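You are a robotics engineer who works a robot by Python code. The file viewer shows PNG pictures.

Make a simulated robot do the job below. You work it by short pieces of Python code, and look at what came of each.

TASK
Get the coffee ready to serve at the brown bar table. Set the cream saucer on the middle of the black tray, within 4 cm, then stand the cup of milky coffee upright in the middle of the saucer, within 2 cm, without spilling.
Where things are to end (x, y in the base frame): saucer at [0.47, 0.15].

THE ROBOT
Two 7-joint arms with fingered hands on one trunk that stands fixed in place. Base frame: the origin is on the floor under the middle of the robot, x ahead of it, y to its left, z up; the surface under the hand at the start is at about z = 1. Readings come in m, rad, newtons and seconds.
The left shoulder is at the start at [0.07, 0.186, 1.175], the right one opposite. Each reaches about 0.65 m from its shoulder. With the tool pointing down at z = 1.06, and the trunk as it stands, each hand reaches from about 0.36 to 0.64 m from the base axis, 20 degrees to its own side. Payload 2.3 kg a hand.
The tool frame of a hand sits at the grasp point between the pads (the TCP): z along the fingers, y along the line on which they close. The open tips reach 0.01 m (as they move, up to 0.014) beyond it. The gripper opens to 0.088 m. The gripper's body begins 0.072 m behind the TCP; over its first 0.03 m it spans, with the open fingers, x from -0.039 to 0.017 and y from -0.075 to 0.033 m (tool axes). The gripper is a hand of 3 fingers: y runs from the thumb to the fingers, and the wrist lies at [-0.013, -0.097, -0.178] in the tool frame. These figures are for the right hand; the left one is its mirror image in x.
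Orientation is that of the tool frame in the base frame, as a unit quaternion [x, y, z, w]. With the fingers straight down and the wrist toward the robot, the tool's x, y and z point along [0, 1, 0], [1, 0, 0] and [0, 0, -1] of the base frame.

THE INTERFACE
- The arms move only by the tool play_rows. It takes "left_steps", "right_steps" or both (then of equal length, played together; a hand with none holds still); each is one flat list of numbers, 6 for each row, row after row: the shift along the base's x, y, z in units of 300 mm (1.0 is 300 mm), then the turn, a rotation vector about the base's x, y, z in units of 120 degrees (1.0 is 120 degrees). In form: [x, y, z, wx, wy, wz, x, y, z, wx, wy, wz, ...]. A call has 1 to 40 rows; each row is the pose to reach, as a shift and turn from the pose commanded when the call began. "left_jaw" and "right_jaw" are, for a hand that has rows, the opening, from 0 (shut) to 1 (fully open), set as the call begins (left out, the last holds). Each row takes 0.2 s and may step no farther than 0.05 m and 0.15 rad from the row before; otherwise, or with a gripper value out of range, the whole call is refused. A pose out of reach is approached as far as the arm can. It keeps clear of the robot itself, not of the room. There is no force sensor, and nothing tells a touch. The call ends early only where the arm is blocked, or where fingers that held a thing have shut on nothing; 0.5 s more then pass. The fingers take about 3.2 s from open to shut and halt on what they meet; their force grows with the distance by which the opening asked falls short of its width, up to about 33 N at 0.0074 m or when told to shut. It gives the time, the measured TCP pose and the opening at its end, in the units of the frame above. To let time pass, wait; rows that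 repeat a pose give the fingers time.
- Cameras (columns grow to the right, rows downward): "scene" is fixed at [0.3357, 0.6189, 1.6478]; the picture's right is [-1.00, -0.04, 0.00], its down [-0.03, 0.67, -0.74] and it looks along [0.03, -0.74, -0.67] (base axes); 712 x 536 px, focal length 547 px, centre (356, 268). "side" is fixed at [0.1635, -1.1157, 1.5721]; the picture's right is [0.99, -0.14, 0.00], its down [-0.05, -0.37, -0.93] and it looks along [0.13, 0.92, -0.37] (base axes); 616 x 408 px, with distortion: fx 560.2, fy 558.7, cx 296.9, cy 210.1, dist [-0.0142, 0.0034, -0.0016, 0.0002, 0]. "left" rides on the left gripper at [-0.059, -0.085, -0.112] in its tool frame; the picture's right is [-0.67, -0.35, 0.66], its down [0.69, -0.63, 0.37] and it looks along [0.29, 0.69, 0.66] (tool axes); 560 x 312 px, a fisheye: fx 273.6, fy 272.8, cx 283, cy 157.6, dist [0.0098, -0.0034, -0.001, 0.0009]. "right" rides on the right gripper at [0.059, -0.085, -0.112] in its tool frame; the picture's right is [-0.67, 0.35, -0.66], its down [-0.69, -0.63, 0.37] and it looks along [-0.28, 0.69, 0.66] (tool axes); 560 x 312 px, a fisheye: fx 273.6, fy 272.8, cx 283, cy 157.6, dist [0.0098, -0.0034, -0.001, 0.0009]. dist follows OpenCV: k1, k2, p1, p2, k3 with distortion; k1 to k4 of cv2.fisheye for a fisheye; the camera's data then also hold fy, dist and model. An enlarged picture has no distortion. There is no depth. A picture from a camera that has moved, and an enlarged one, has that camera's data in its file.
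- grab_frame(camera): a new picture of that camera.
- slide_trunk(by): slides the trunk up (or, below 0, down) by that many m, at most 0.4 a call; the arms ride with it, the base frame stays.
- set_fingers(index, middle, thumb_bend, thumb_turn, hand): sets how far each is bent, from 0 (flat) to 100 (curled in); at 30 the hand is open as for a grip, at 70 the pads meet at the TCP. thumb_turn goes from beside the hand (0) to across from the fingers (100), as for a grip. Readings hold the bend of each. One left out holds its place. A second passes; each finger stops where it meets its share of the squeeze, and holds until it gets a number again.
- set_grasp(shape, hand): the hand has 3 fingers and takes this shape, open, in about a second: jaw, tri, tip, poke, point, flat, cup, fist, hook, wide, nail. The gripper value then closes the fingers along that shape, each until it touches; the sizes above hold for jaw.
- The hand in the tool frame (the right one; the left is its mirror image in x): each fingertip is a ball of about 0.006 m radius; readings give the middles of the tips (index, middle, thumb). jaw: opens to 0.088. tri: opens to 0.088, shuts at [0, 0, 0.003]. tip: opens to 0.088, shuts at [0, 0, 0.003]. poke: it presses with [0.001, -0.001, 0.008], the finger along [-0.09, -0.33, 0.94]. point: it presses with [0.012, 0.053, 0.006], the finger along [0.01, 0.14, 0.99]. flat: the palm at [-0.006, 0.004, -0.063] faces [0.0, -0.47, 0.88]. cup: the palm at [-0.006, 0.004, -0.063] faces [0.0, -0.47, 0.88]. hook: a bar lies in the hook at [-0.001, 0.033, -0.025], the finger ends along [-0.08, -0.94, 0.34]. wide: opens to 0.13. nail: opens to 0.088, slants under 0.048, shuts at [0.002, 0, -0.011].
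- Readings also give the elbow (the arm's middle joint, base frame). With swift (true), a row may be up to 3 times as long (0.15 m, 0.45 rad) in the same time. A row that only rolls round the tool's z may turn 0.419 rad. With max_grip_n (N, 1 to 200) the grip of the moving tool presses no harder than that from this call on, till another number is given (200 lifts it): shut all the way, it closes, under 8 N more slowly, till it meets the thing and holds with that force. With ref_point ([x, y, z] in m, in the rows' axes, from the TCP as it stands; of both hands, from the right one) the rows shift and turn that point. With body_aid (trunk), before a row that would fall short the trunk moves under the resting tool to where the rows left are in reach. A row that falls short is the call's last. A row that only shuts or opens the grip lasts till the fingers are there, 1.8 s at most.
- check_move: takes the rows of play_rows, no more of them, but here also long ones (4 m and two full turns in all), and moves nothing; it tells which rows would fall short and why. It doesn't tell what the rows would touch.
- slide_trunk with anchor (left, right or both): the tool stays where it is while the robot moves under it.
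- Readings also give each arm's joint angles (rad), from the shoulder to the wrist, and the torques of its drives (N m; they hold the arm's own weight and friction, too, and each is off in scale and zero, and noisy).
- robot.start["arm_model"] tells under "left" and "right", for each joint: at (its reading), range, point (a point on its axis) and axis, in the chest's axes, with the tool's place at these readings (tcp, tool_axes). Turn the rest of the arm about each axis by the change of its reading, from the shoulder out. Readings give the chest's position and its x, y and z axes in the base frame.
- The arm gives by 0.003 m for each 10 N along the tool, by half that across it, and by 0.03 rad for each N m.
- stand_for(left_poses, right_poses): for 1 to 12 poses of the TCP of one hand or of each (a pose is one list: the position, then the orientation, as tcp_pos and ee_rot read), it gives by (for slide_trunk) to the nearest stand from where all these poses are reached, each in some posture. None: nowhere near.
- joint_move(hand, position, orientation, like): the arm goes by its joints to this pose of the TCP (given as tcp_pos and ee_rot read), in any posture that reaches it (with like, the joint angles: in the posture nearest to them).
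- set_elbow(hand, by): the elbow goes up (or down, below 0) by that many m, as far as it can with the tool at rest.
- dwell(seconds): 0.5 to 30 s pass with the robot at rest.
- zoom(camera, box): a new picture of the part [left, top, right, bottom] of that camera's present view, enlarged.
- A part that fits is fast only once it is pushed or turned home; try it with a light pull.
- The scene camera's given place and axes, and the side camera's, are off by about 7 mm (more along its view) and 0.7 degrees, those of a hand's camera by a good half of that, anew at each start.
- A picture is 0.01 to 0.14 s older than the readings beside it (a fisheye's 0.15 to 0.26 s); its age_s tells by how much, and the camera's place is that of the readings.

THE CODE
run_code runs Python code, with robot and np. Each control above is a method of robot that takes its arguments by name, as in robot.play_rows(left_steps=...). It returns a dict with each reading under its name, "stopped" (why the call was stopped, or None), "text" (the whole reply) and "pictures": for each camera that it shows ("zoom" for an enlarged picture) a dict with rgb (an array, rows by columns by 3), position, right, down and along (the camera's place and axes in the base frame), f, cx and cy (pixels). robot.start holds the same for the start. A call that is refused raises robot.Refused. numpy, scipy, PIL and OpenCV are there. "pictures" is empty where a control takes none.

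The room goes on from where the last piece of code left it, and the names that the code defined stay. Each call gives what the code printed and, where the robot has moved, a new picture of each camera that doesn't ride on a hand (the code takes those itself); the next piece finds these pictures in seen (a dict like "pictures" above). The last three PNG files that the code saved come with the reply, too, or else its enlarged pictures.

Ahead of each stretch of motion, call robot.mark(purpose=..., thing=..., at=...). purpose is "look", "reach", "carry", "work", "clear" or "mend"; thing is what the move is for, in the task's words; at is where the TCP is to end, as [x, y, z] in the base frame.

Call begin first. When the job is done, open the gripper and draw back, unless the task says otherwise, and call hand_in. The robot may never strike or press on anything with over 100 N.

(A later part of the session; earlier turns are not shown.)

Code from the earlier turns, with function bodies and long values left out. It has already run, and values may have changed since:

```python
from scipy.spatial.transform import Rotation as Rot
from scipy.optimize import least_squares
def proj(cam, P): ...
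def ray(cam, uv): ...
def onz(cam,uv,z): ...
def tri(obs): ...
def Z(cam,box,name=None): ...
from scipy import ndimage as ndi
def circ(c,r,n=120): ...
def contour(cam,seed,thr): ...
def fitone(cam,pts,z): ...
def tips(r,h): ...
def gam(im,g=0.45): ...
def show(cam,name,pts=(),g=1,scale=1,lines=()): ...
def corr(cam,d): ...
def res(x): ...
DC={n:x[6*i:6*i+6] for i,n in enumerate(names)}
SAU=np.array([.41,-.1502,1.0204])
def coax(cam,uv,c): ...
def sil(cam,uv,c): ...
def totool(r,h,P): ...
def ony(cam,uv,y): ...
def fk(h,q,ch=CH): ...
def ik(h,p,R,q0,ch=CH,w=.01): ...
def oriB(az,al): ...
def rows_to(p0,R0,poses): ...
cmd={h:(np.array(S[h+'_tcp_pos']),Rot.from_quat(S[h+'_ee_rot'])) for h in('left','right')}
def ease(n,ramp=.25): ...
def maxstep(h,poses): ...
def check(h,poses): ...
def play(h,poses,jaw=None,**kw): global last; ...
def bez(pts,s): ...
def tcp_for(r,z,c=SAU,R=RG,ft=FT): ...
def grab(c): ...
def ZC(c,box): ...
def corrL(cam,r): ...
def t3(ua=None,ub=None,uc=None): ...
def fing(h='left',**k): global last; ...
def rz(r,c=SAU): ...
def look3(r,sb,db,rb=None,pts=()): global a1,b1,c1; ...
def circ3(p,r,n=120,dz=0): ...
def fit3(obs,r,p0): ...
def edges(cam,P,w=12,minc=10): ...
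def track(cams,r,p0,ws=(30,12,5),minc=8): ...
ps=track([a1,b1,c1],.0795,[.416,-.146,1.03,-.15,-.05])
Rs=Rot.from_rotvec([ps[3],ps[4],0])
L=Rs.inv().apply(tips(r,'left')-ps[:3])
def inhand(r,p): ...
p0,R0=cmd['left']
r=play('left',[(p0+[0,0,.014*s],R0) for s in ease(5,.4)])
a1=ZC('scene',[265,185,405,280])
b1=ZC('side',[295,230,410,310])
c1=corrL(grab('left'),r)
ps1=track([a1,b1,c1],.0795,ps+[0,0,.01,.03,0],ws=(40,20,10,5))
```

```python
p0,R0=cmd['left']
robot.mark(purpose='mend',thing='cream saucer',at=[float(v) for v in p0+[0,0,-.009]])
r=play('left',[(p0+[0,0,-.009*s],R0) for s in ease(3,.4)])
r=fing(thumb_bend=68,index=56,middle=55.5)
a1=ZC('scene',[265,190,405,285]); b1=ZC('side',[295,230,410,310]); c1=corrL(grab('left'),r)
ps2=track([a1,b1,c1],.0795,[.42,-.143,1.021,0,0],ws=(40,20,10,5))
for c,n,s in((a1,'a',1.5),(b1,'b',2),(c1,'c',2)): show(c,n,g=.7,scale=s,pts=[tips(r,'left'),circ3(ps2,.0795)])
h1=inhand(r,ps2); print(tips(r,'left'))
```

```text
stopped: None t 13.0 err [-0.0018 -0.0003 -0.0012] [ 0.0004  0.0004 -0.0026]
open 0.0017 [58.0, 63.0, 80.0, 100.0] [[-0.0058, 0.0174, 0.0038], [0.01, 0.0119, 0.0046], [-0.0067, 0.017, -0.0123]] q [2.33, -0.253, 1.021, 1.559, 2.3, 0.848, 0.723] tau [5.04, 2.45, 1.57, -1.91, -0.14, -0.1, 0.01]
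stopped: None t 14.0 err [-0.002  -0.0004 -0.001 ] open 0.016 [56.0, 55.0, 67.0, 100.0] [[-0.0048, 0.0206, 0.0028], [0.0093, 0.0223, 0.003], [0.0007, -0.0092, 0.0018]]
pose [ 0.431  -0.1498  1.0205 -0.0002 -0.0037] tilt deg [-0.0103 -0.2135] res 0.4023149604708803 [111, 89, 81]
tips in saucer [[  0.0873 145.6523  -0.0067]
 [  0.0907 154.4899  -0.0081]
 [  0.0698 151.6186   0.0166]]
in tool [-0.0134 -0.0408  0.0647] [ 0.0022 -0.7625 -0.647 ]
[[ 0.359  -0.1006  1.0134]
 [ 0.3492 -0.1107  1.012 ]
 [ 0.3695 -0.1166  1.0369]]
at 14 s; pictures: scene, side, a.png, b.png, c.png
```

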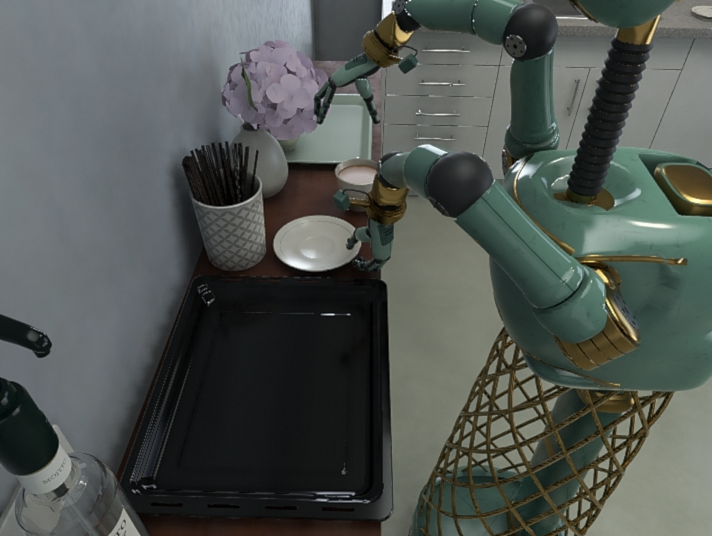

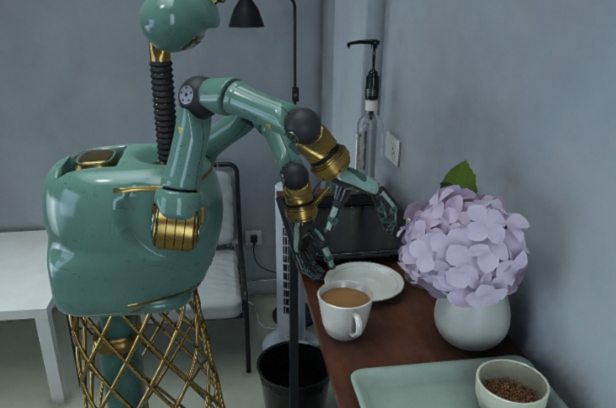

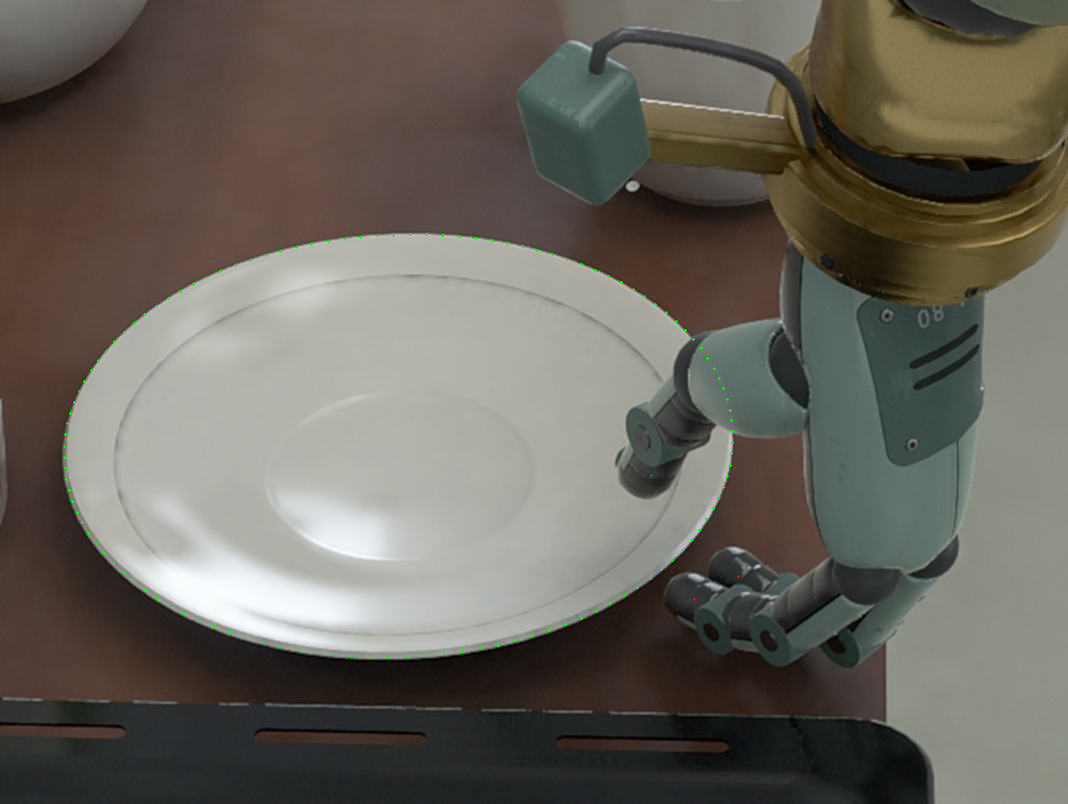

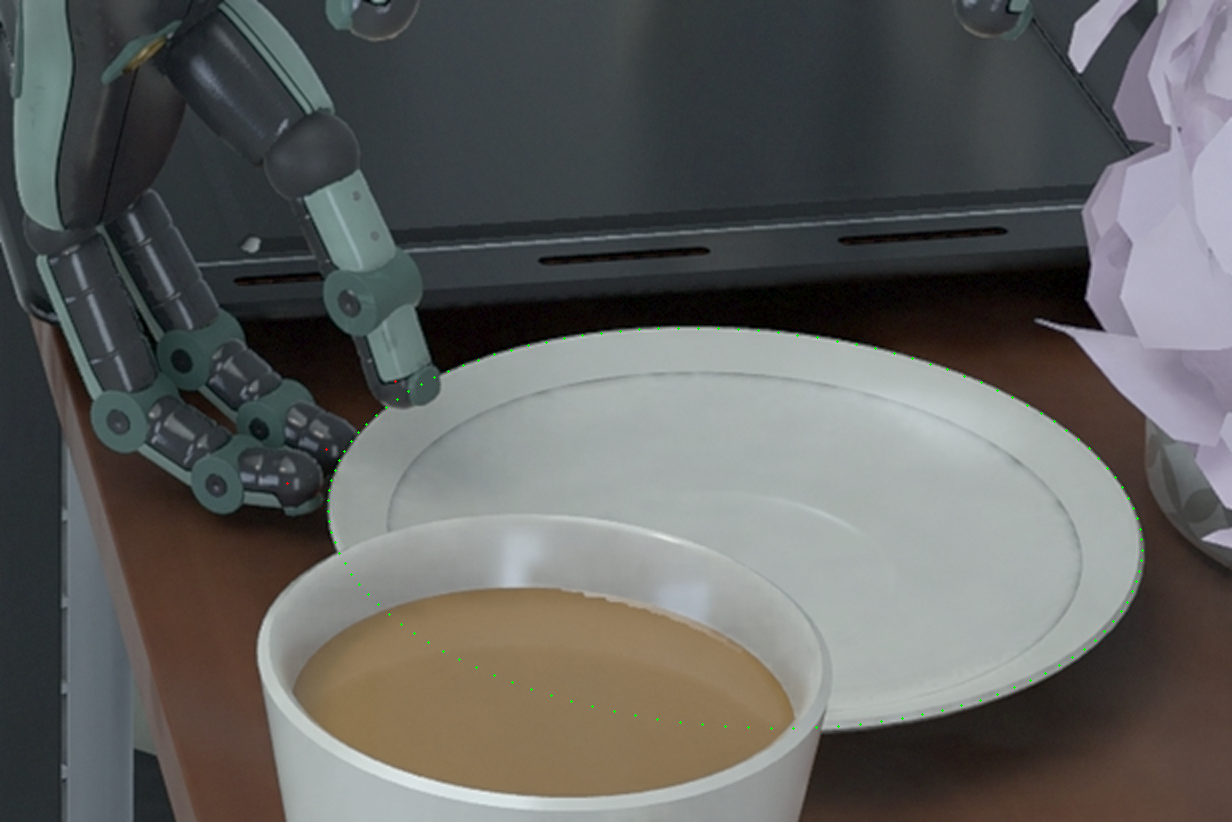

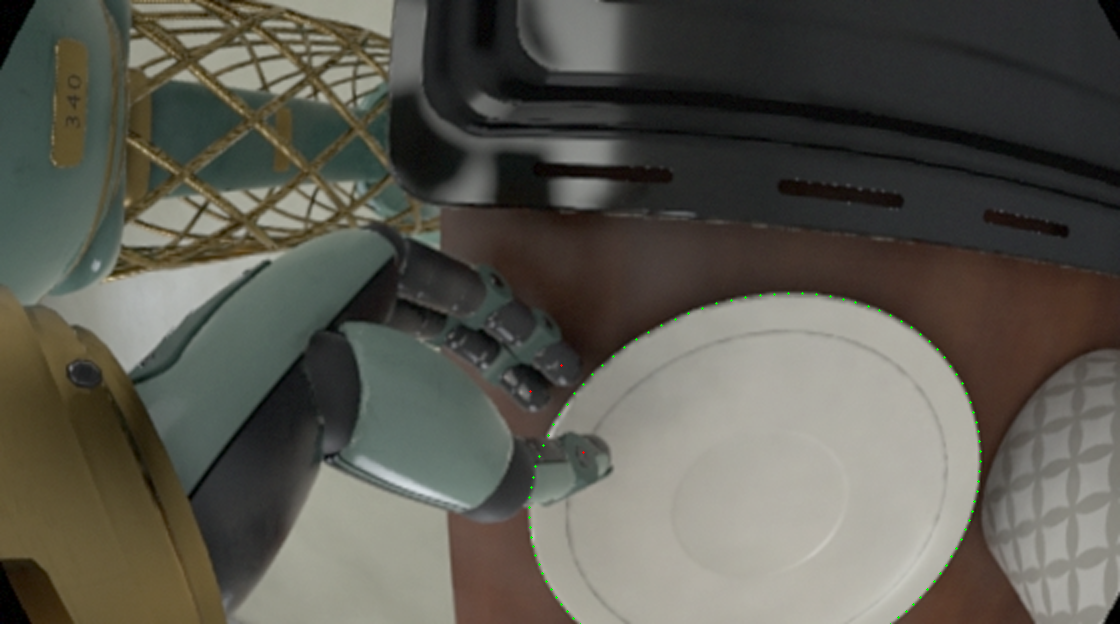

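```python
SA2=np.array([.431,-.1498,1.0205])
FT=np.array([.0022,.0214,.003])
cur=cmd['left'][0]+cmd['left'][1].apply(FT)
AZ=143; o=oriB(AZ,48)[1]
end=np.r_[SA2[:2],1.008]+.0645*o; mid=np.r_[SA2[:2],1.008]+.082*o
path=[]
for s in ease(8,.35):
    k=min(1,s*1.8); R=oriB(140+3*k,40+8*k)[0]
    path.append((bez([cur,mid+[0,0,.0005],mid,end],s)-R.apply(FT),R))
print(maxstep('left',path),check('left',path))
robot.mark(purpose='mend',thing='cream saucer',at=[float(v) for v in path[-1][0]])
r=play('left',path)
def sauc(r,p0,sb=[265,190,405,285],db=[295,230,410,310],ws=(40,20,10,5)):
    global a1,b1,c1
    a1=ZC('scene',sb); b1=ZC('side',db); c1=corrL(grab('left'),r)
    p=track([a1,b1,c1],.0795,p0,ws=ws)
    for c,n,s in((a1,'a',1.5),(b1,'b',2),(c1,'c',2)): show(c,n,g=.7,scale=s,pts=[tips(r,'left'),circ3(p,.0795)])
    inhand(r,p); print(tips(r,'left')); return p
ps3=sauc(r,ps2)
```

```text
(np.float64(0.005657107682489848), 0.04847826154239776) every row is in reach
left fingertips at the last pose, as now bent (base frame): [[0.382, -0.104, 1.008], [0.373, -0.115, 1.007], [0.396, -0.122, 1.029]]
stopped: None t 16.1 err [-0.0023  0.0011  0.0003] [ 0.0046  0.0045 -0.0002]
open 0.0163 [56.0, 55.0, 67.0, 100.0] [[-0.0055, 0.0221, 0.0038], [0.0093, 0.0223, 0.003], [0.0007, -0.0092, 0.0018]] q [2.103, -0.34, 1.079, 1.136, 2.3, 1.192, 0.585] tau [4.25, 2.05, 0.6, -1.64, -0.31, -0.02, -0.08]
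pose [ 0.4329 -0.1523  1.0205  0.0054 -0.0077] tilt deg [ 0.3102 -0.4383] res 0.3575552666514246 [94, 91, 66]
tips in saucer [[  0.0706 136.5831  -0.0131]
 [  0.0712 148.5667  -0.0125]
 [  0.0481 140.7786   0.0092]]
in tool [ 0.0025 -0.0391  0.0405] [ 0.008  -0.6622 -0.7493]
[[ 0.3817 -0.1037  1.0073]
 [ 0.3723 -0.1151  1.0077]
 [ 0.3956 -0.1219  1.0296]]
at 16 s; pictures: scene, side, a.png, b.png, c.png
```

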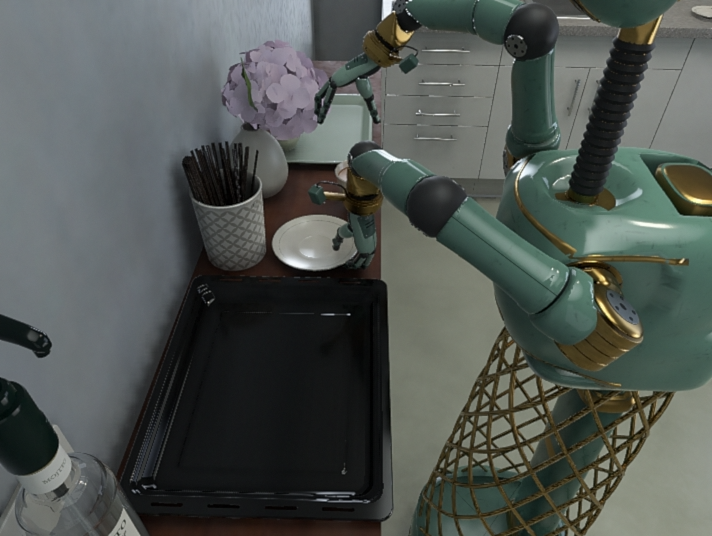

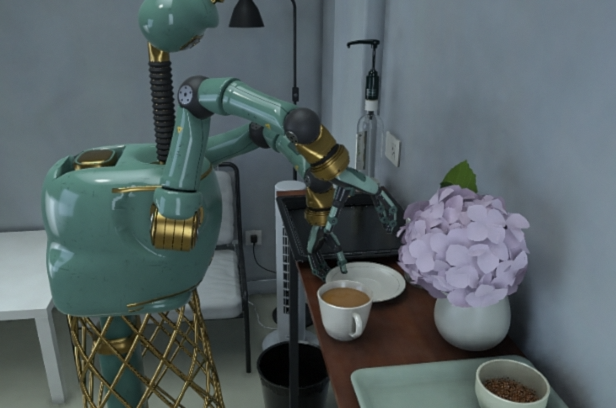

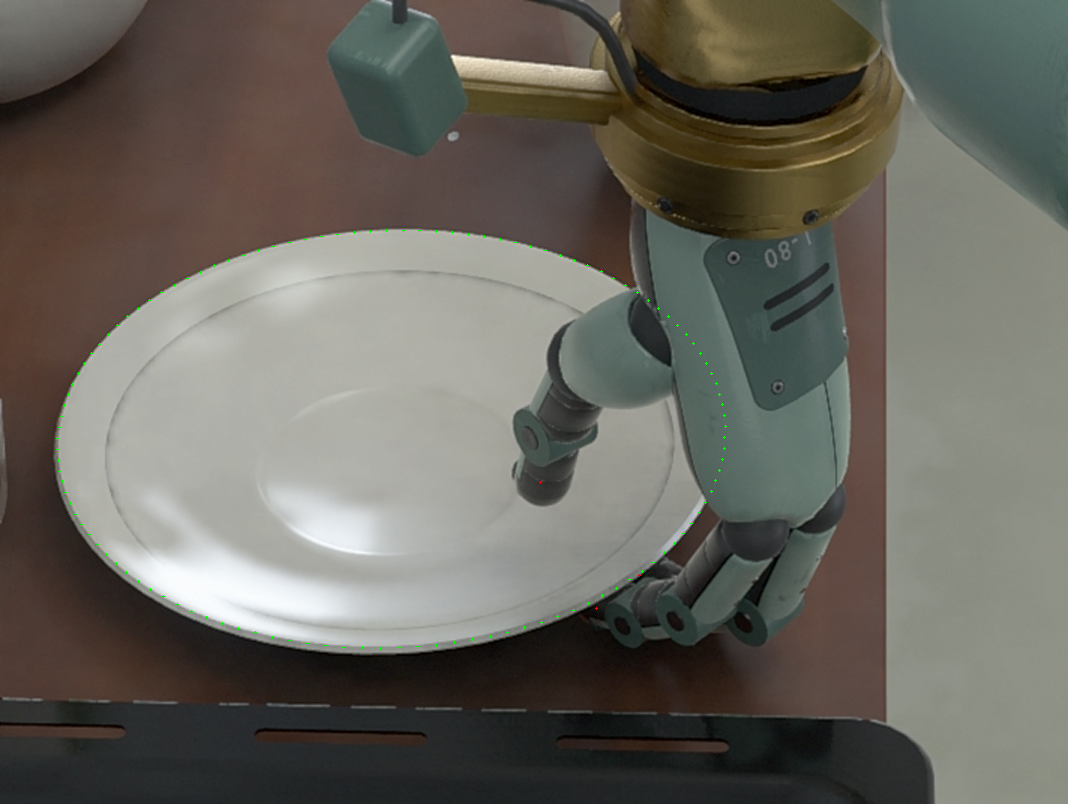

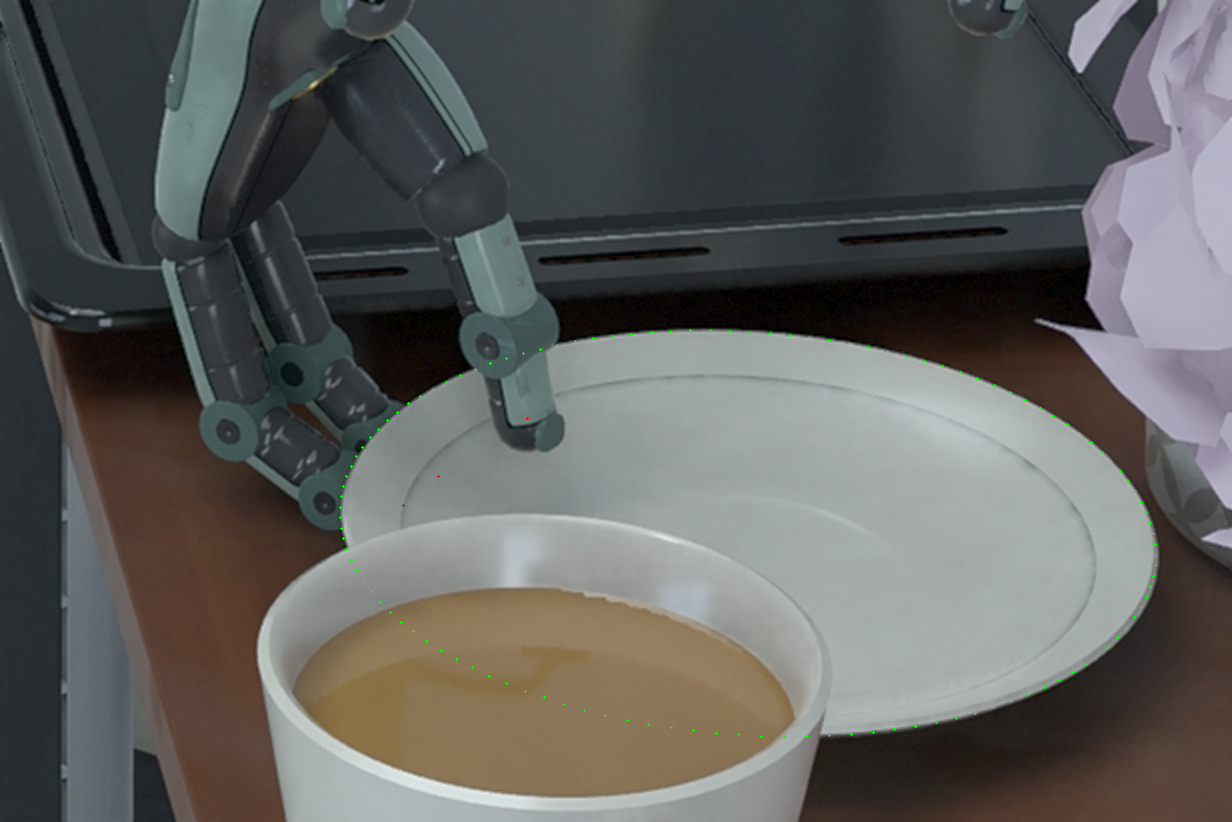

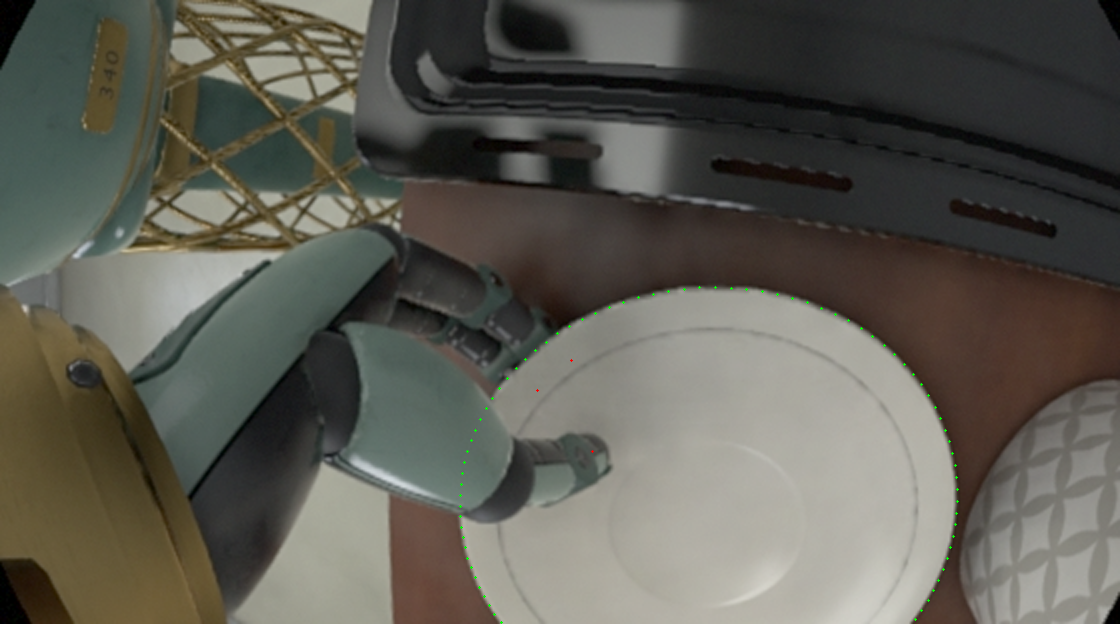

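```python
r=fing(thumb_bend=81.5,index=62,middle=61)
ps4=sauc(r,ps3)
```

```text
stopped: None t 17.4 err [-0.0016  0.0003 -0.0002] open 0.0001 [57.0, 57.0, 80.0, 100.0] [[-0.0035, 0.022, 0.0033], [0.009, 0.0203, 0.0019], [-0.0026, 0.0132, -0.0068]]
pose [ 0.434  -0.1507  1.0207 -0.0039  0.0026] tilt deg [-0.2249  0.1477] res 0.5123206705280603 [100, 89, 39]
tips in saucer [[  0.0693 139.6484  -0.0135]
 [  0.0694 150.0059  -0.0114]
 [  0.0694 140.4718  -0.0001]]
in tool [ 0.0001 -0.0386  0.0393] [-0.0067 -0.6661 -0.7459]
[[ 0.3811 -0.1059  1.0072]
 [ 0.3738 -0.116   1.0093]
 [ 0.3804 -0.1065  1.0206]]
at 17 s; pictures: scene, side, a.png, b.png, c.png
```

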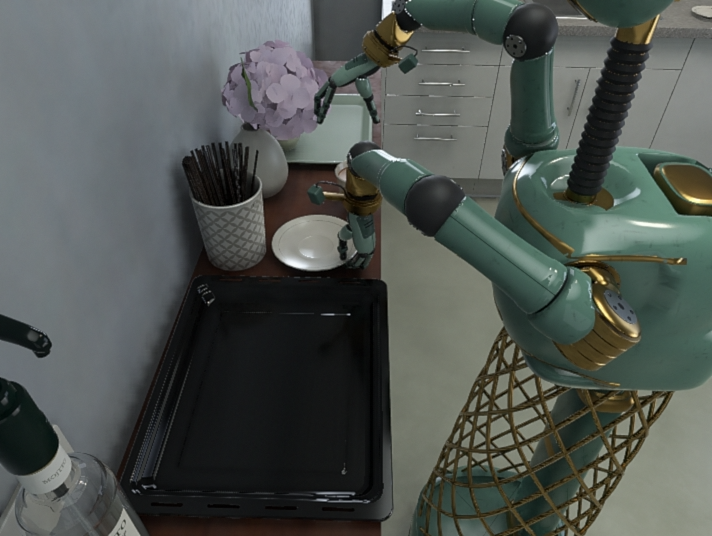

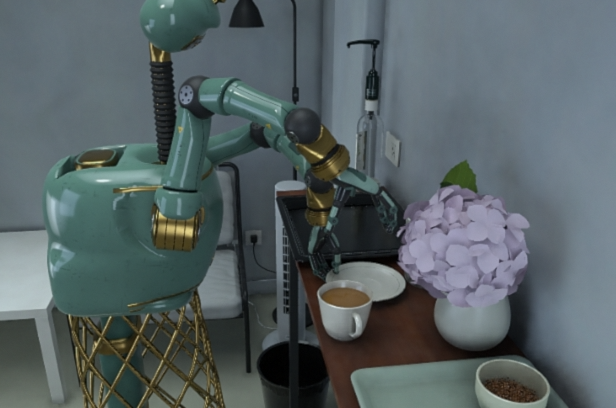

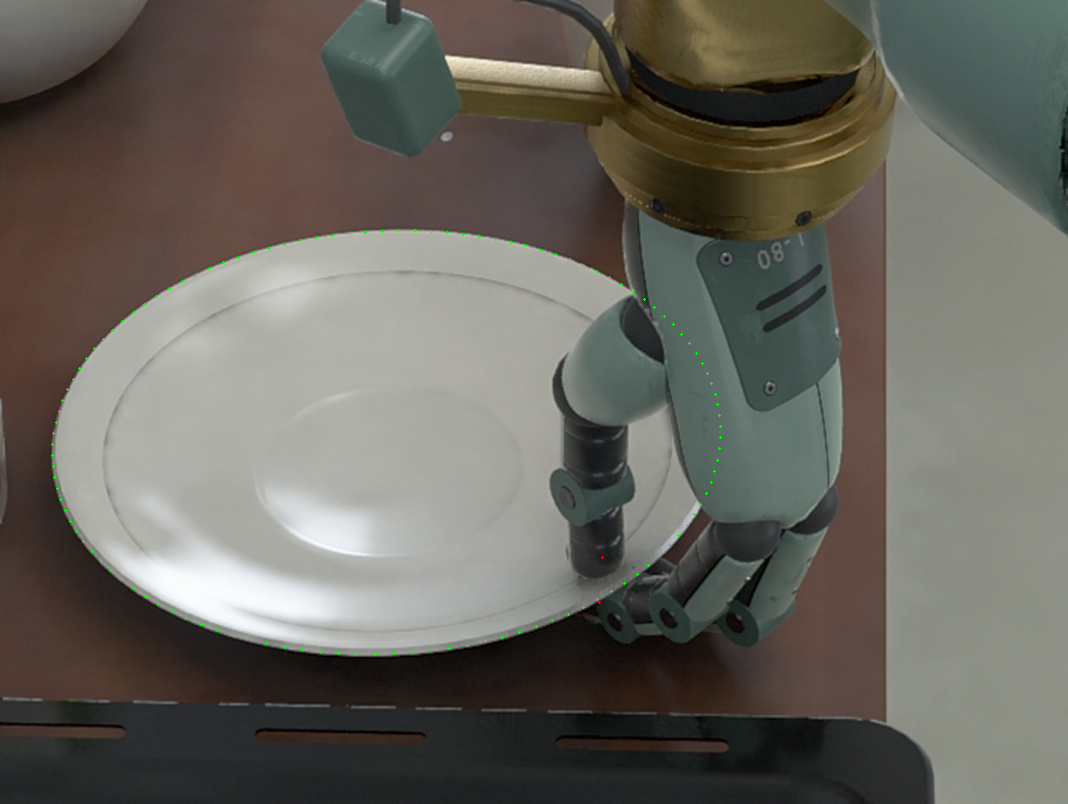

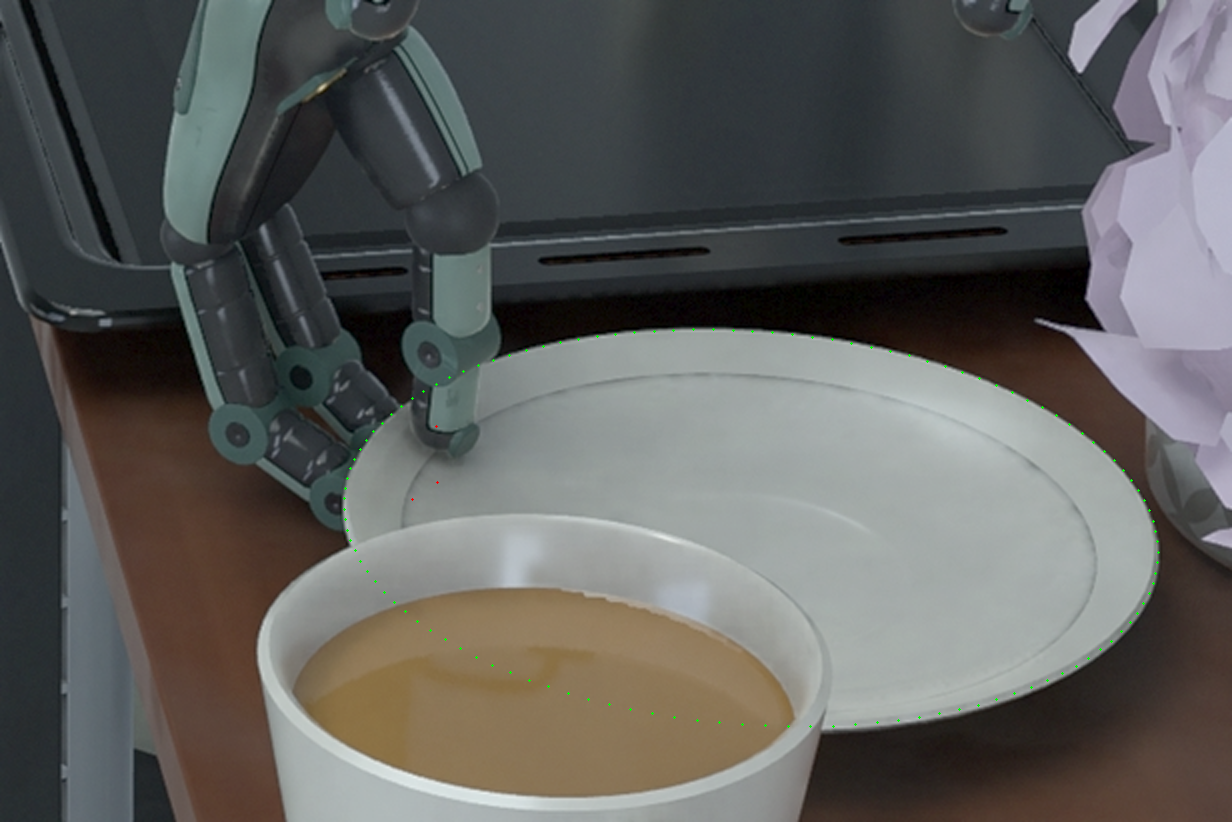

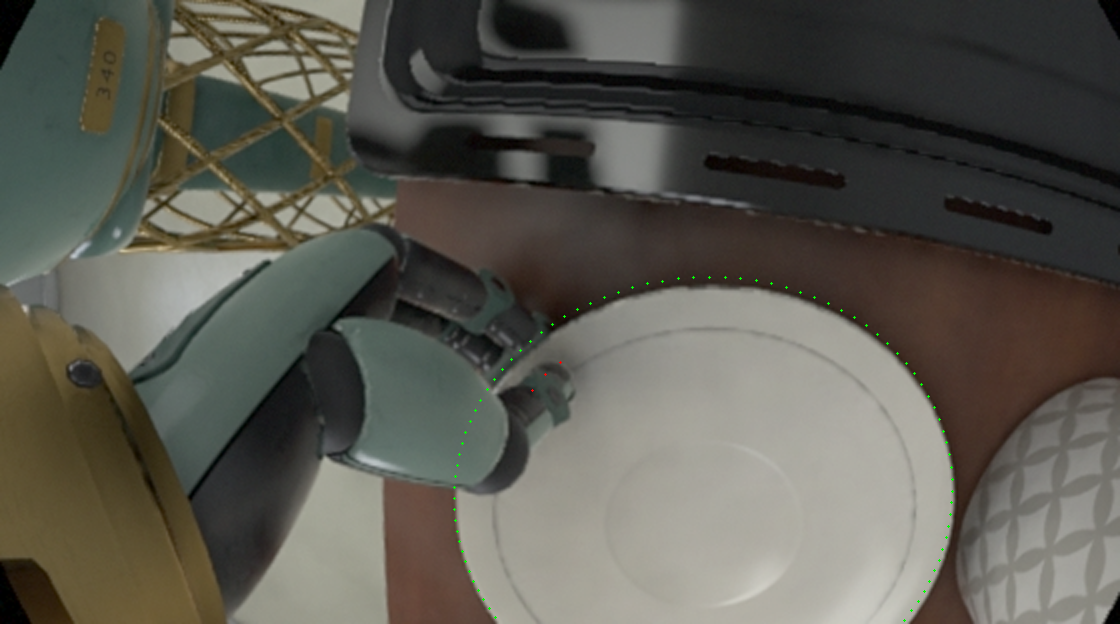

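```python
r=robot.grab_frame(camera='left'); print(r['text'])
ps4=sauc(r if 'left_tcp_pos' in r else last,ps4,ws=(20,10,5))
b2=ZC('side',[310,250,360,287]); show(b2,'b',g=.6,scale=2)
c2=corr(Z('right',[20,90,80,160]),DC['right']); show(c2,'c',g=.6,scale=1.5)
```

```text
taken
pose [ 0.434  -0.1507  1.0207 -0.0036  0.0025] tilt deg [-0.207  0.143] res 0.5456359953323608 [100, 89, 40]
tips in saucer [[  0.0693 139.6255  -0.0135]
 [  0.0694 149.9804  -0.0114]
 [  0.0694 140.4456  -0.0001]]
in tool [ 0.0001 -0.0386  0.0393] [-0.0064 -0.6662 -0.7458]
[[ 0.3811 -0.1059  1.0072]
 [ 0.3738 -0.116   1.0093]
 [ 0.3804 -0.1065  1.0206]]
at 17 s; pictures: a.png, b.png, c.png
```

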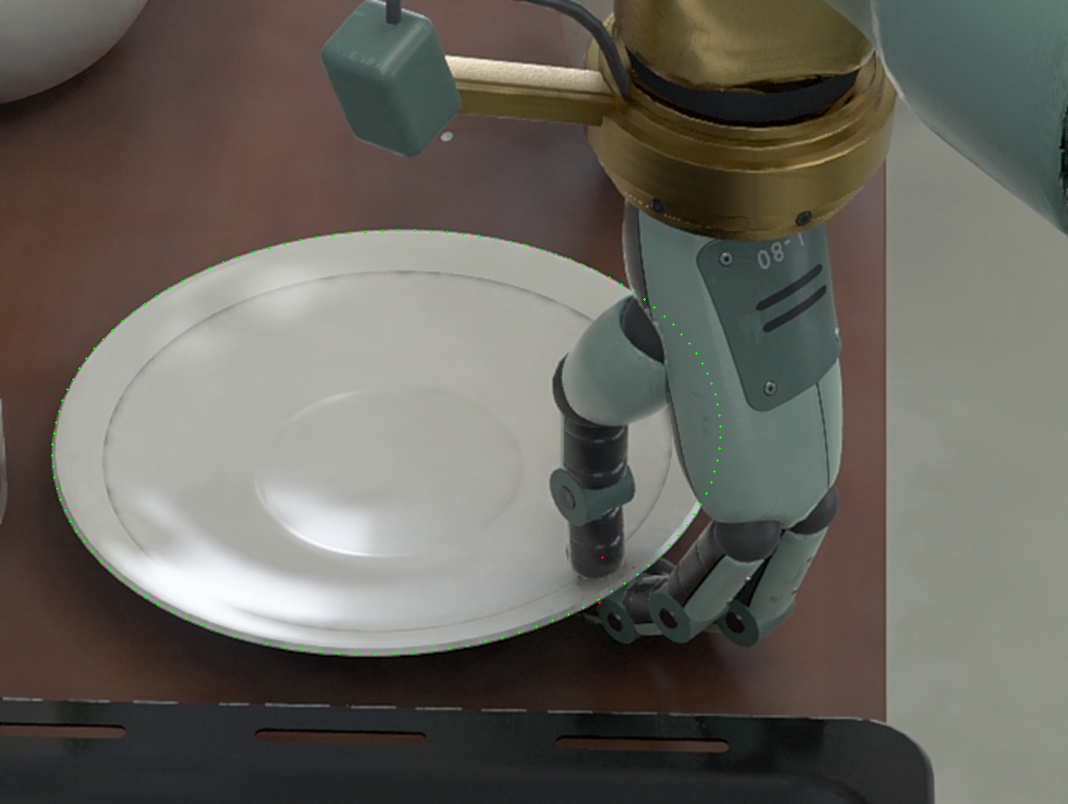

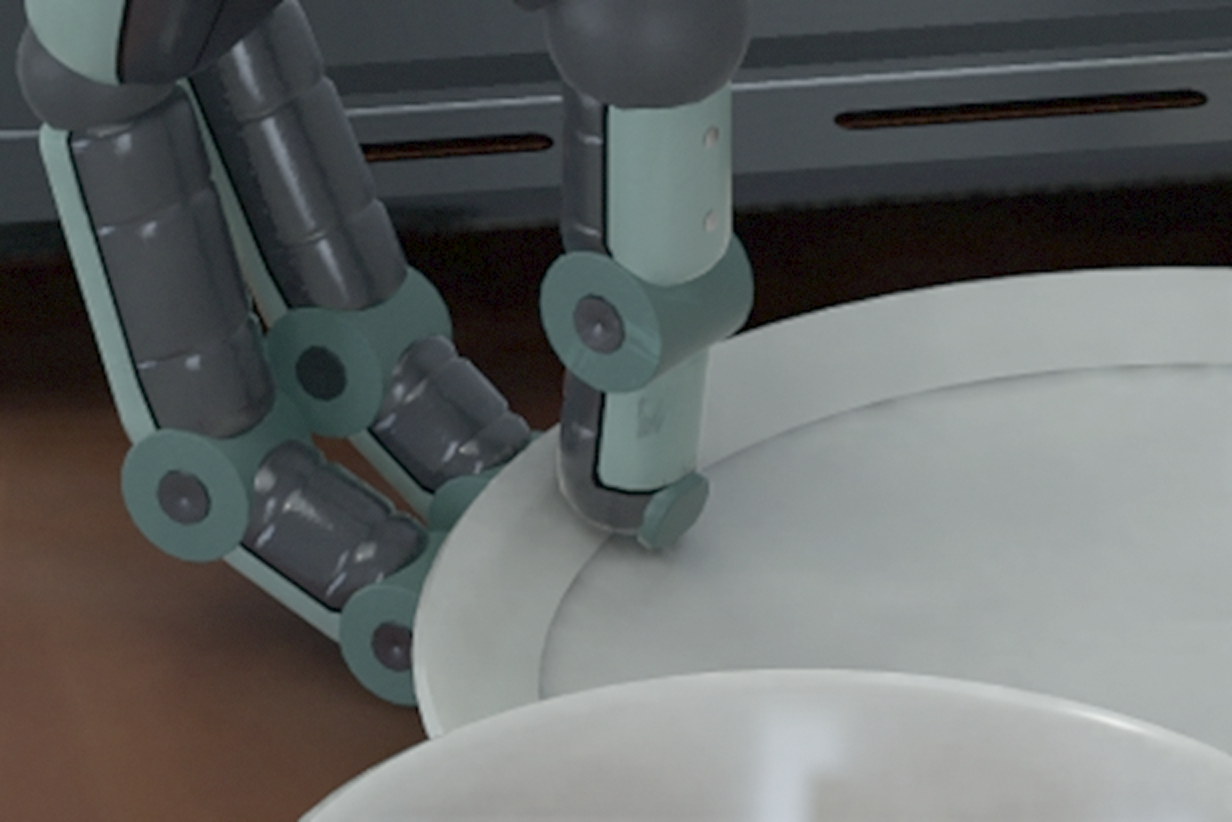

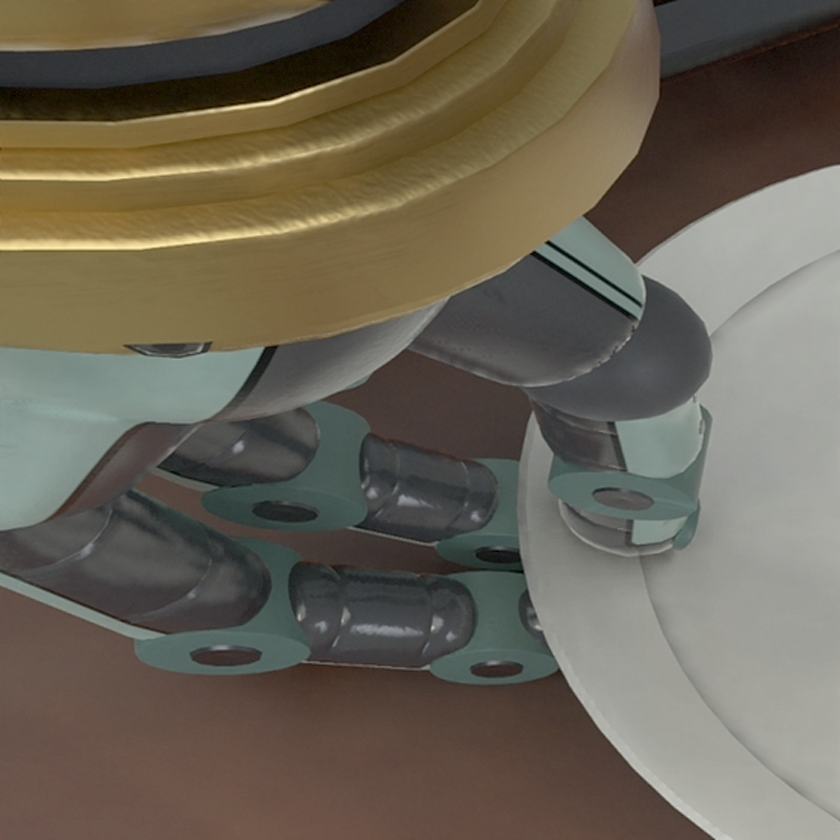

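```python
r=fing(index=65,middle=64)
ps5=sauc(r,ps4)
```

```text
stopped: None t 18.3 err [-0.0011  0.0008 -0.0009] open 0.0001 [57.0, 59.0, 76.0, 100.0] [[-0.0049, 0.0172, 0.006], [0.0102, 0.015, 0.007], [-0.0043, 0.009, -0.0047]]
pose [ 0.44   -0.1499  1.0208  0.0006  0.0062] tilt deg [0.0329 0.3527] res 0.5467672266042409 [103, 92, 65]
tips in saucer [[  0.0679 141.4497  -0.0135]
 [  0.067  154.4303  -0.0128]
 [  0.069  142.0265  -0.0001]]
in tool [-0.0035 -0.0422  0.0415] [-0.0053 -0.6702 -0.7422]
[[ 0.3868 -0.1075  1.0077]
 [ 0.3794 -0.1209  1.0084]
 [ 0.3856 -0.1074  1.0211]]
at 18 s; pictures: scene, side, a.png, b.png, c.png
```

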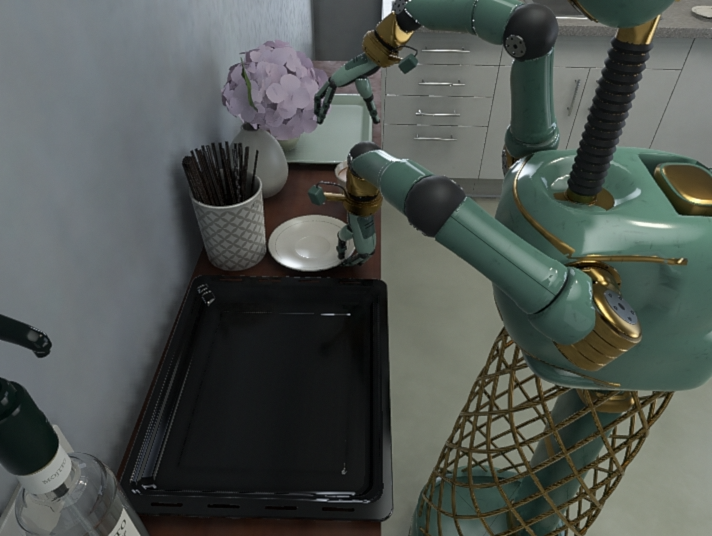

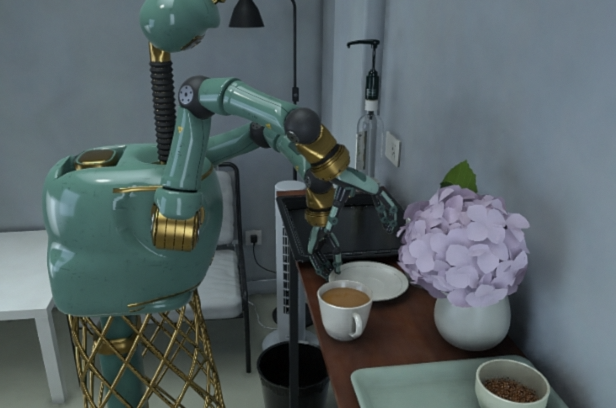

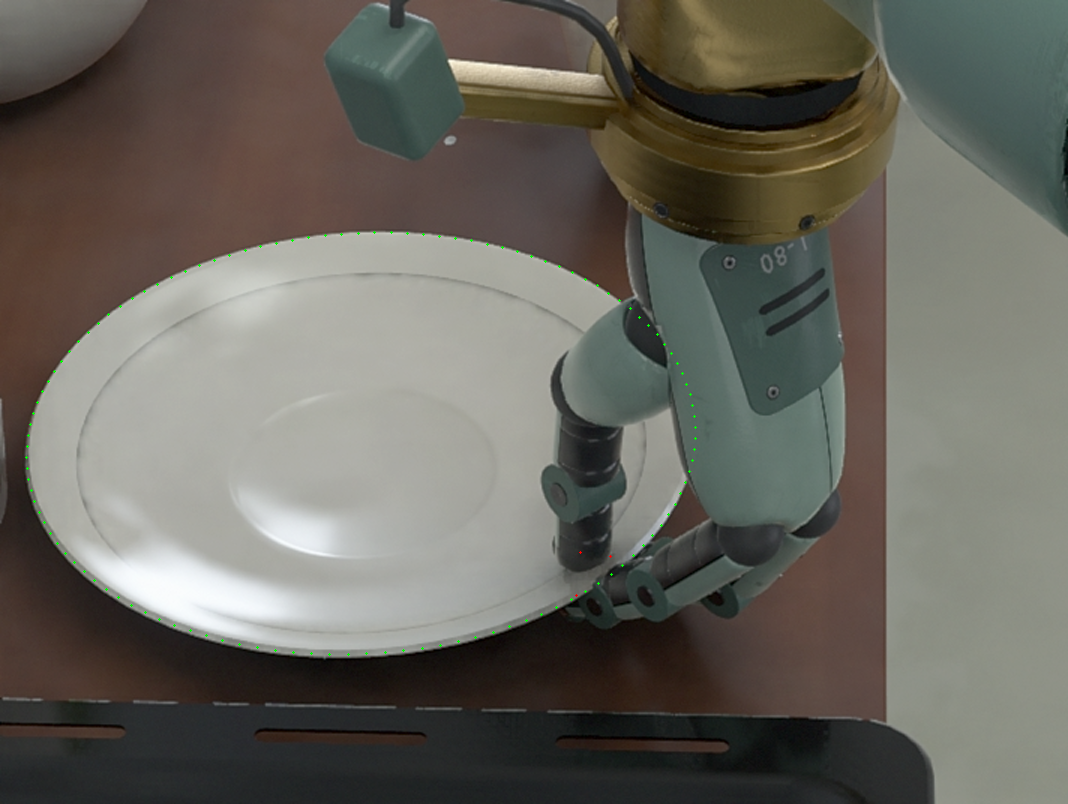

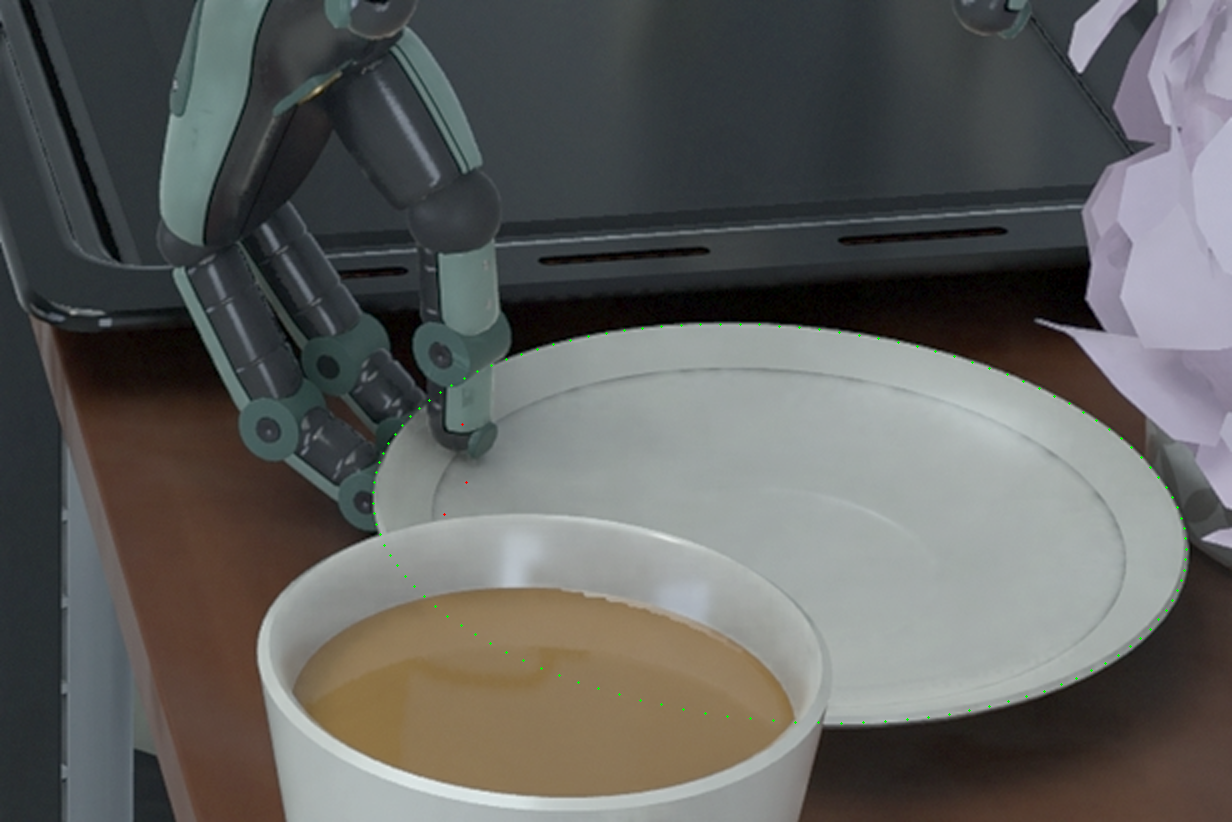

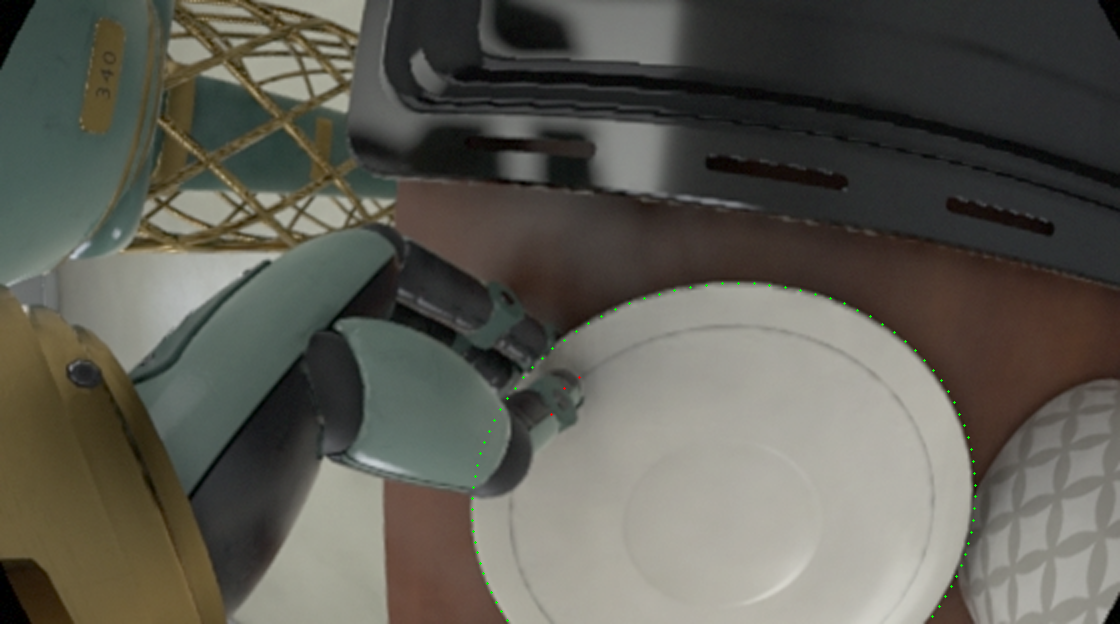

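```python
p0,R0=cmd['left']
robot.mark(purpose='carry',thing='cream saucer',at=[float(v) for v in p0+[.468-ps5[0],.149-ps5[1],.003]])
r=play('left',[(p0+np.array([-.016,.004,.034])*s,R0) for s in ease(7,.4)])
ps6=sauc(r,ps5+[-.014,.003,.02,.09,.12],sb=[265,180,405,280],db=[295,222,410,308],ws=(60,40,20,10,5))
```

```text
stopped: None t 20.0 err [-0.0022  0.0009 -0.0016] [ 0.0049  0.0039 -0.0019]
open 0.0001 [56.0, 62.0, 76.0, 100.0] [[-0.0049, 0.0172, 0.006], [0.0101, 0.0109, 0.0067], [-0.0053, 0.008, -0.0054]] q [2.215, -0.286, 1.152, 1.232, 2.334, 1.237, 0.632] tau [5.36, 2.82, 1.69, -2.03, -0.19, -0.04, -0.05]
pose [ 0.4279 -0.1365  1.0366 -0.1592  0.3952] tilt deg [-9.122  22.6435] res 0.38059971465936476 [108, 111, 74]
tips in saucer [[  0.0659 149.1176  -0.0133]
 [  0.0647 163.3833  -0.0142]
 [  0.0703 152.6761   0.    ]]
in tool [-0.0137 -0.0296  0.0534] [-0.3559 -0.7636 -0.5387]
[[ 0.3696 -0.1034  1.041 ]
 [ 0.3647 -0.1185  1.0446]
 [ 0.3693 -0.1027  1.0556]]
at 20 s; pictures: scene, side, a.png, b.png, c.png
```

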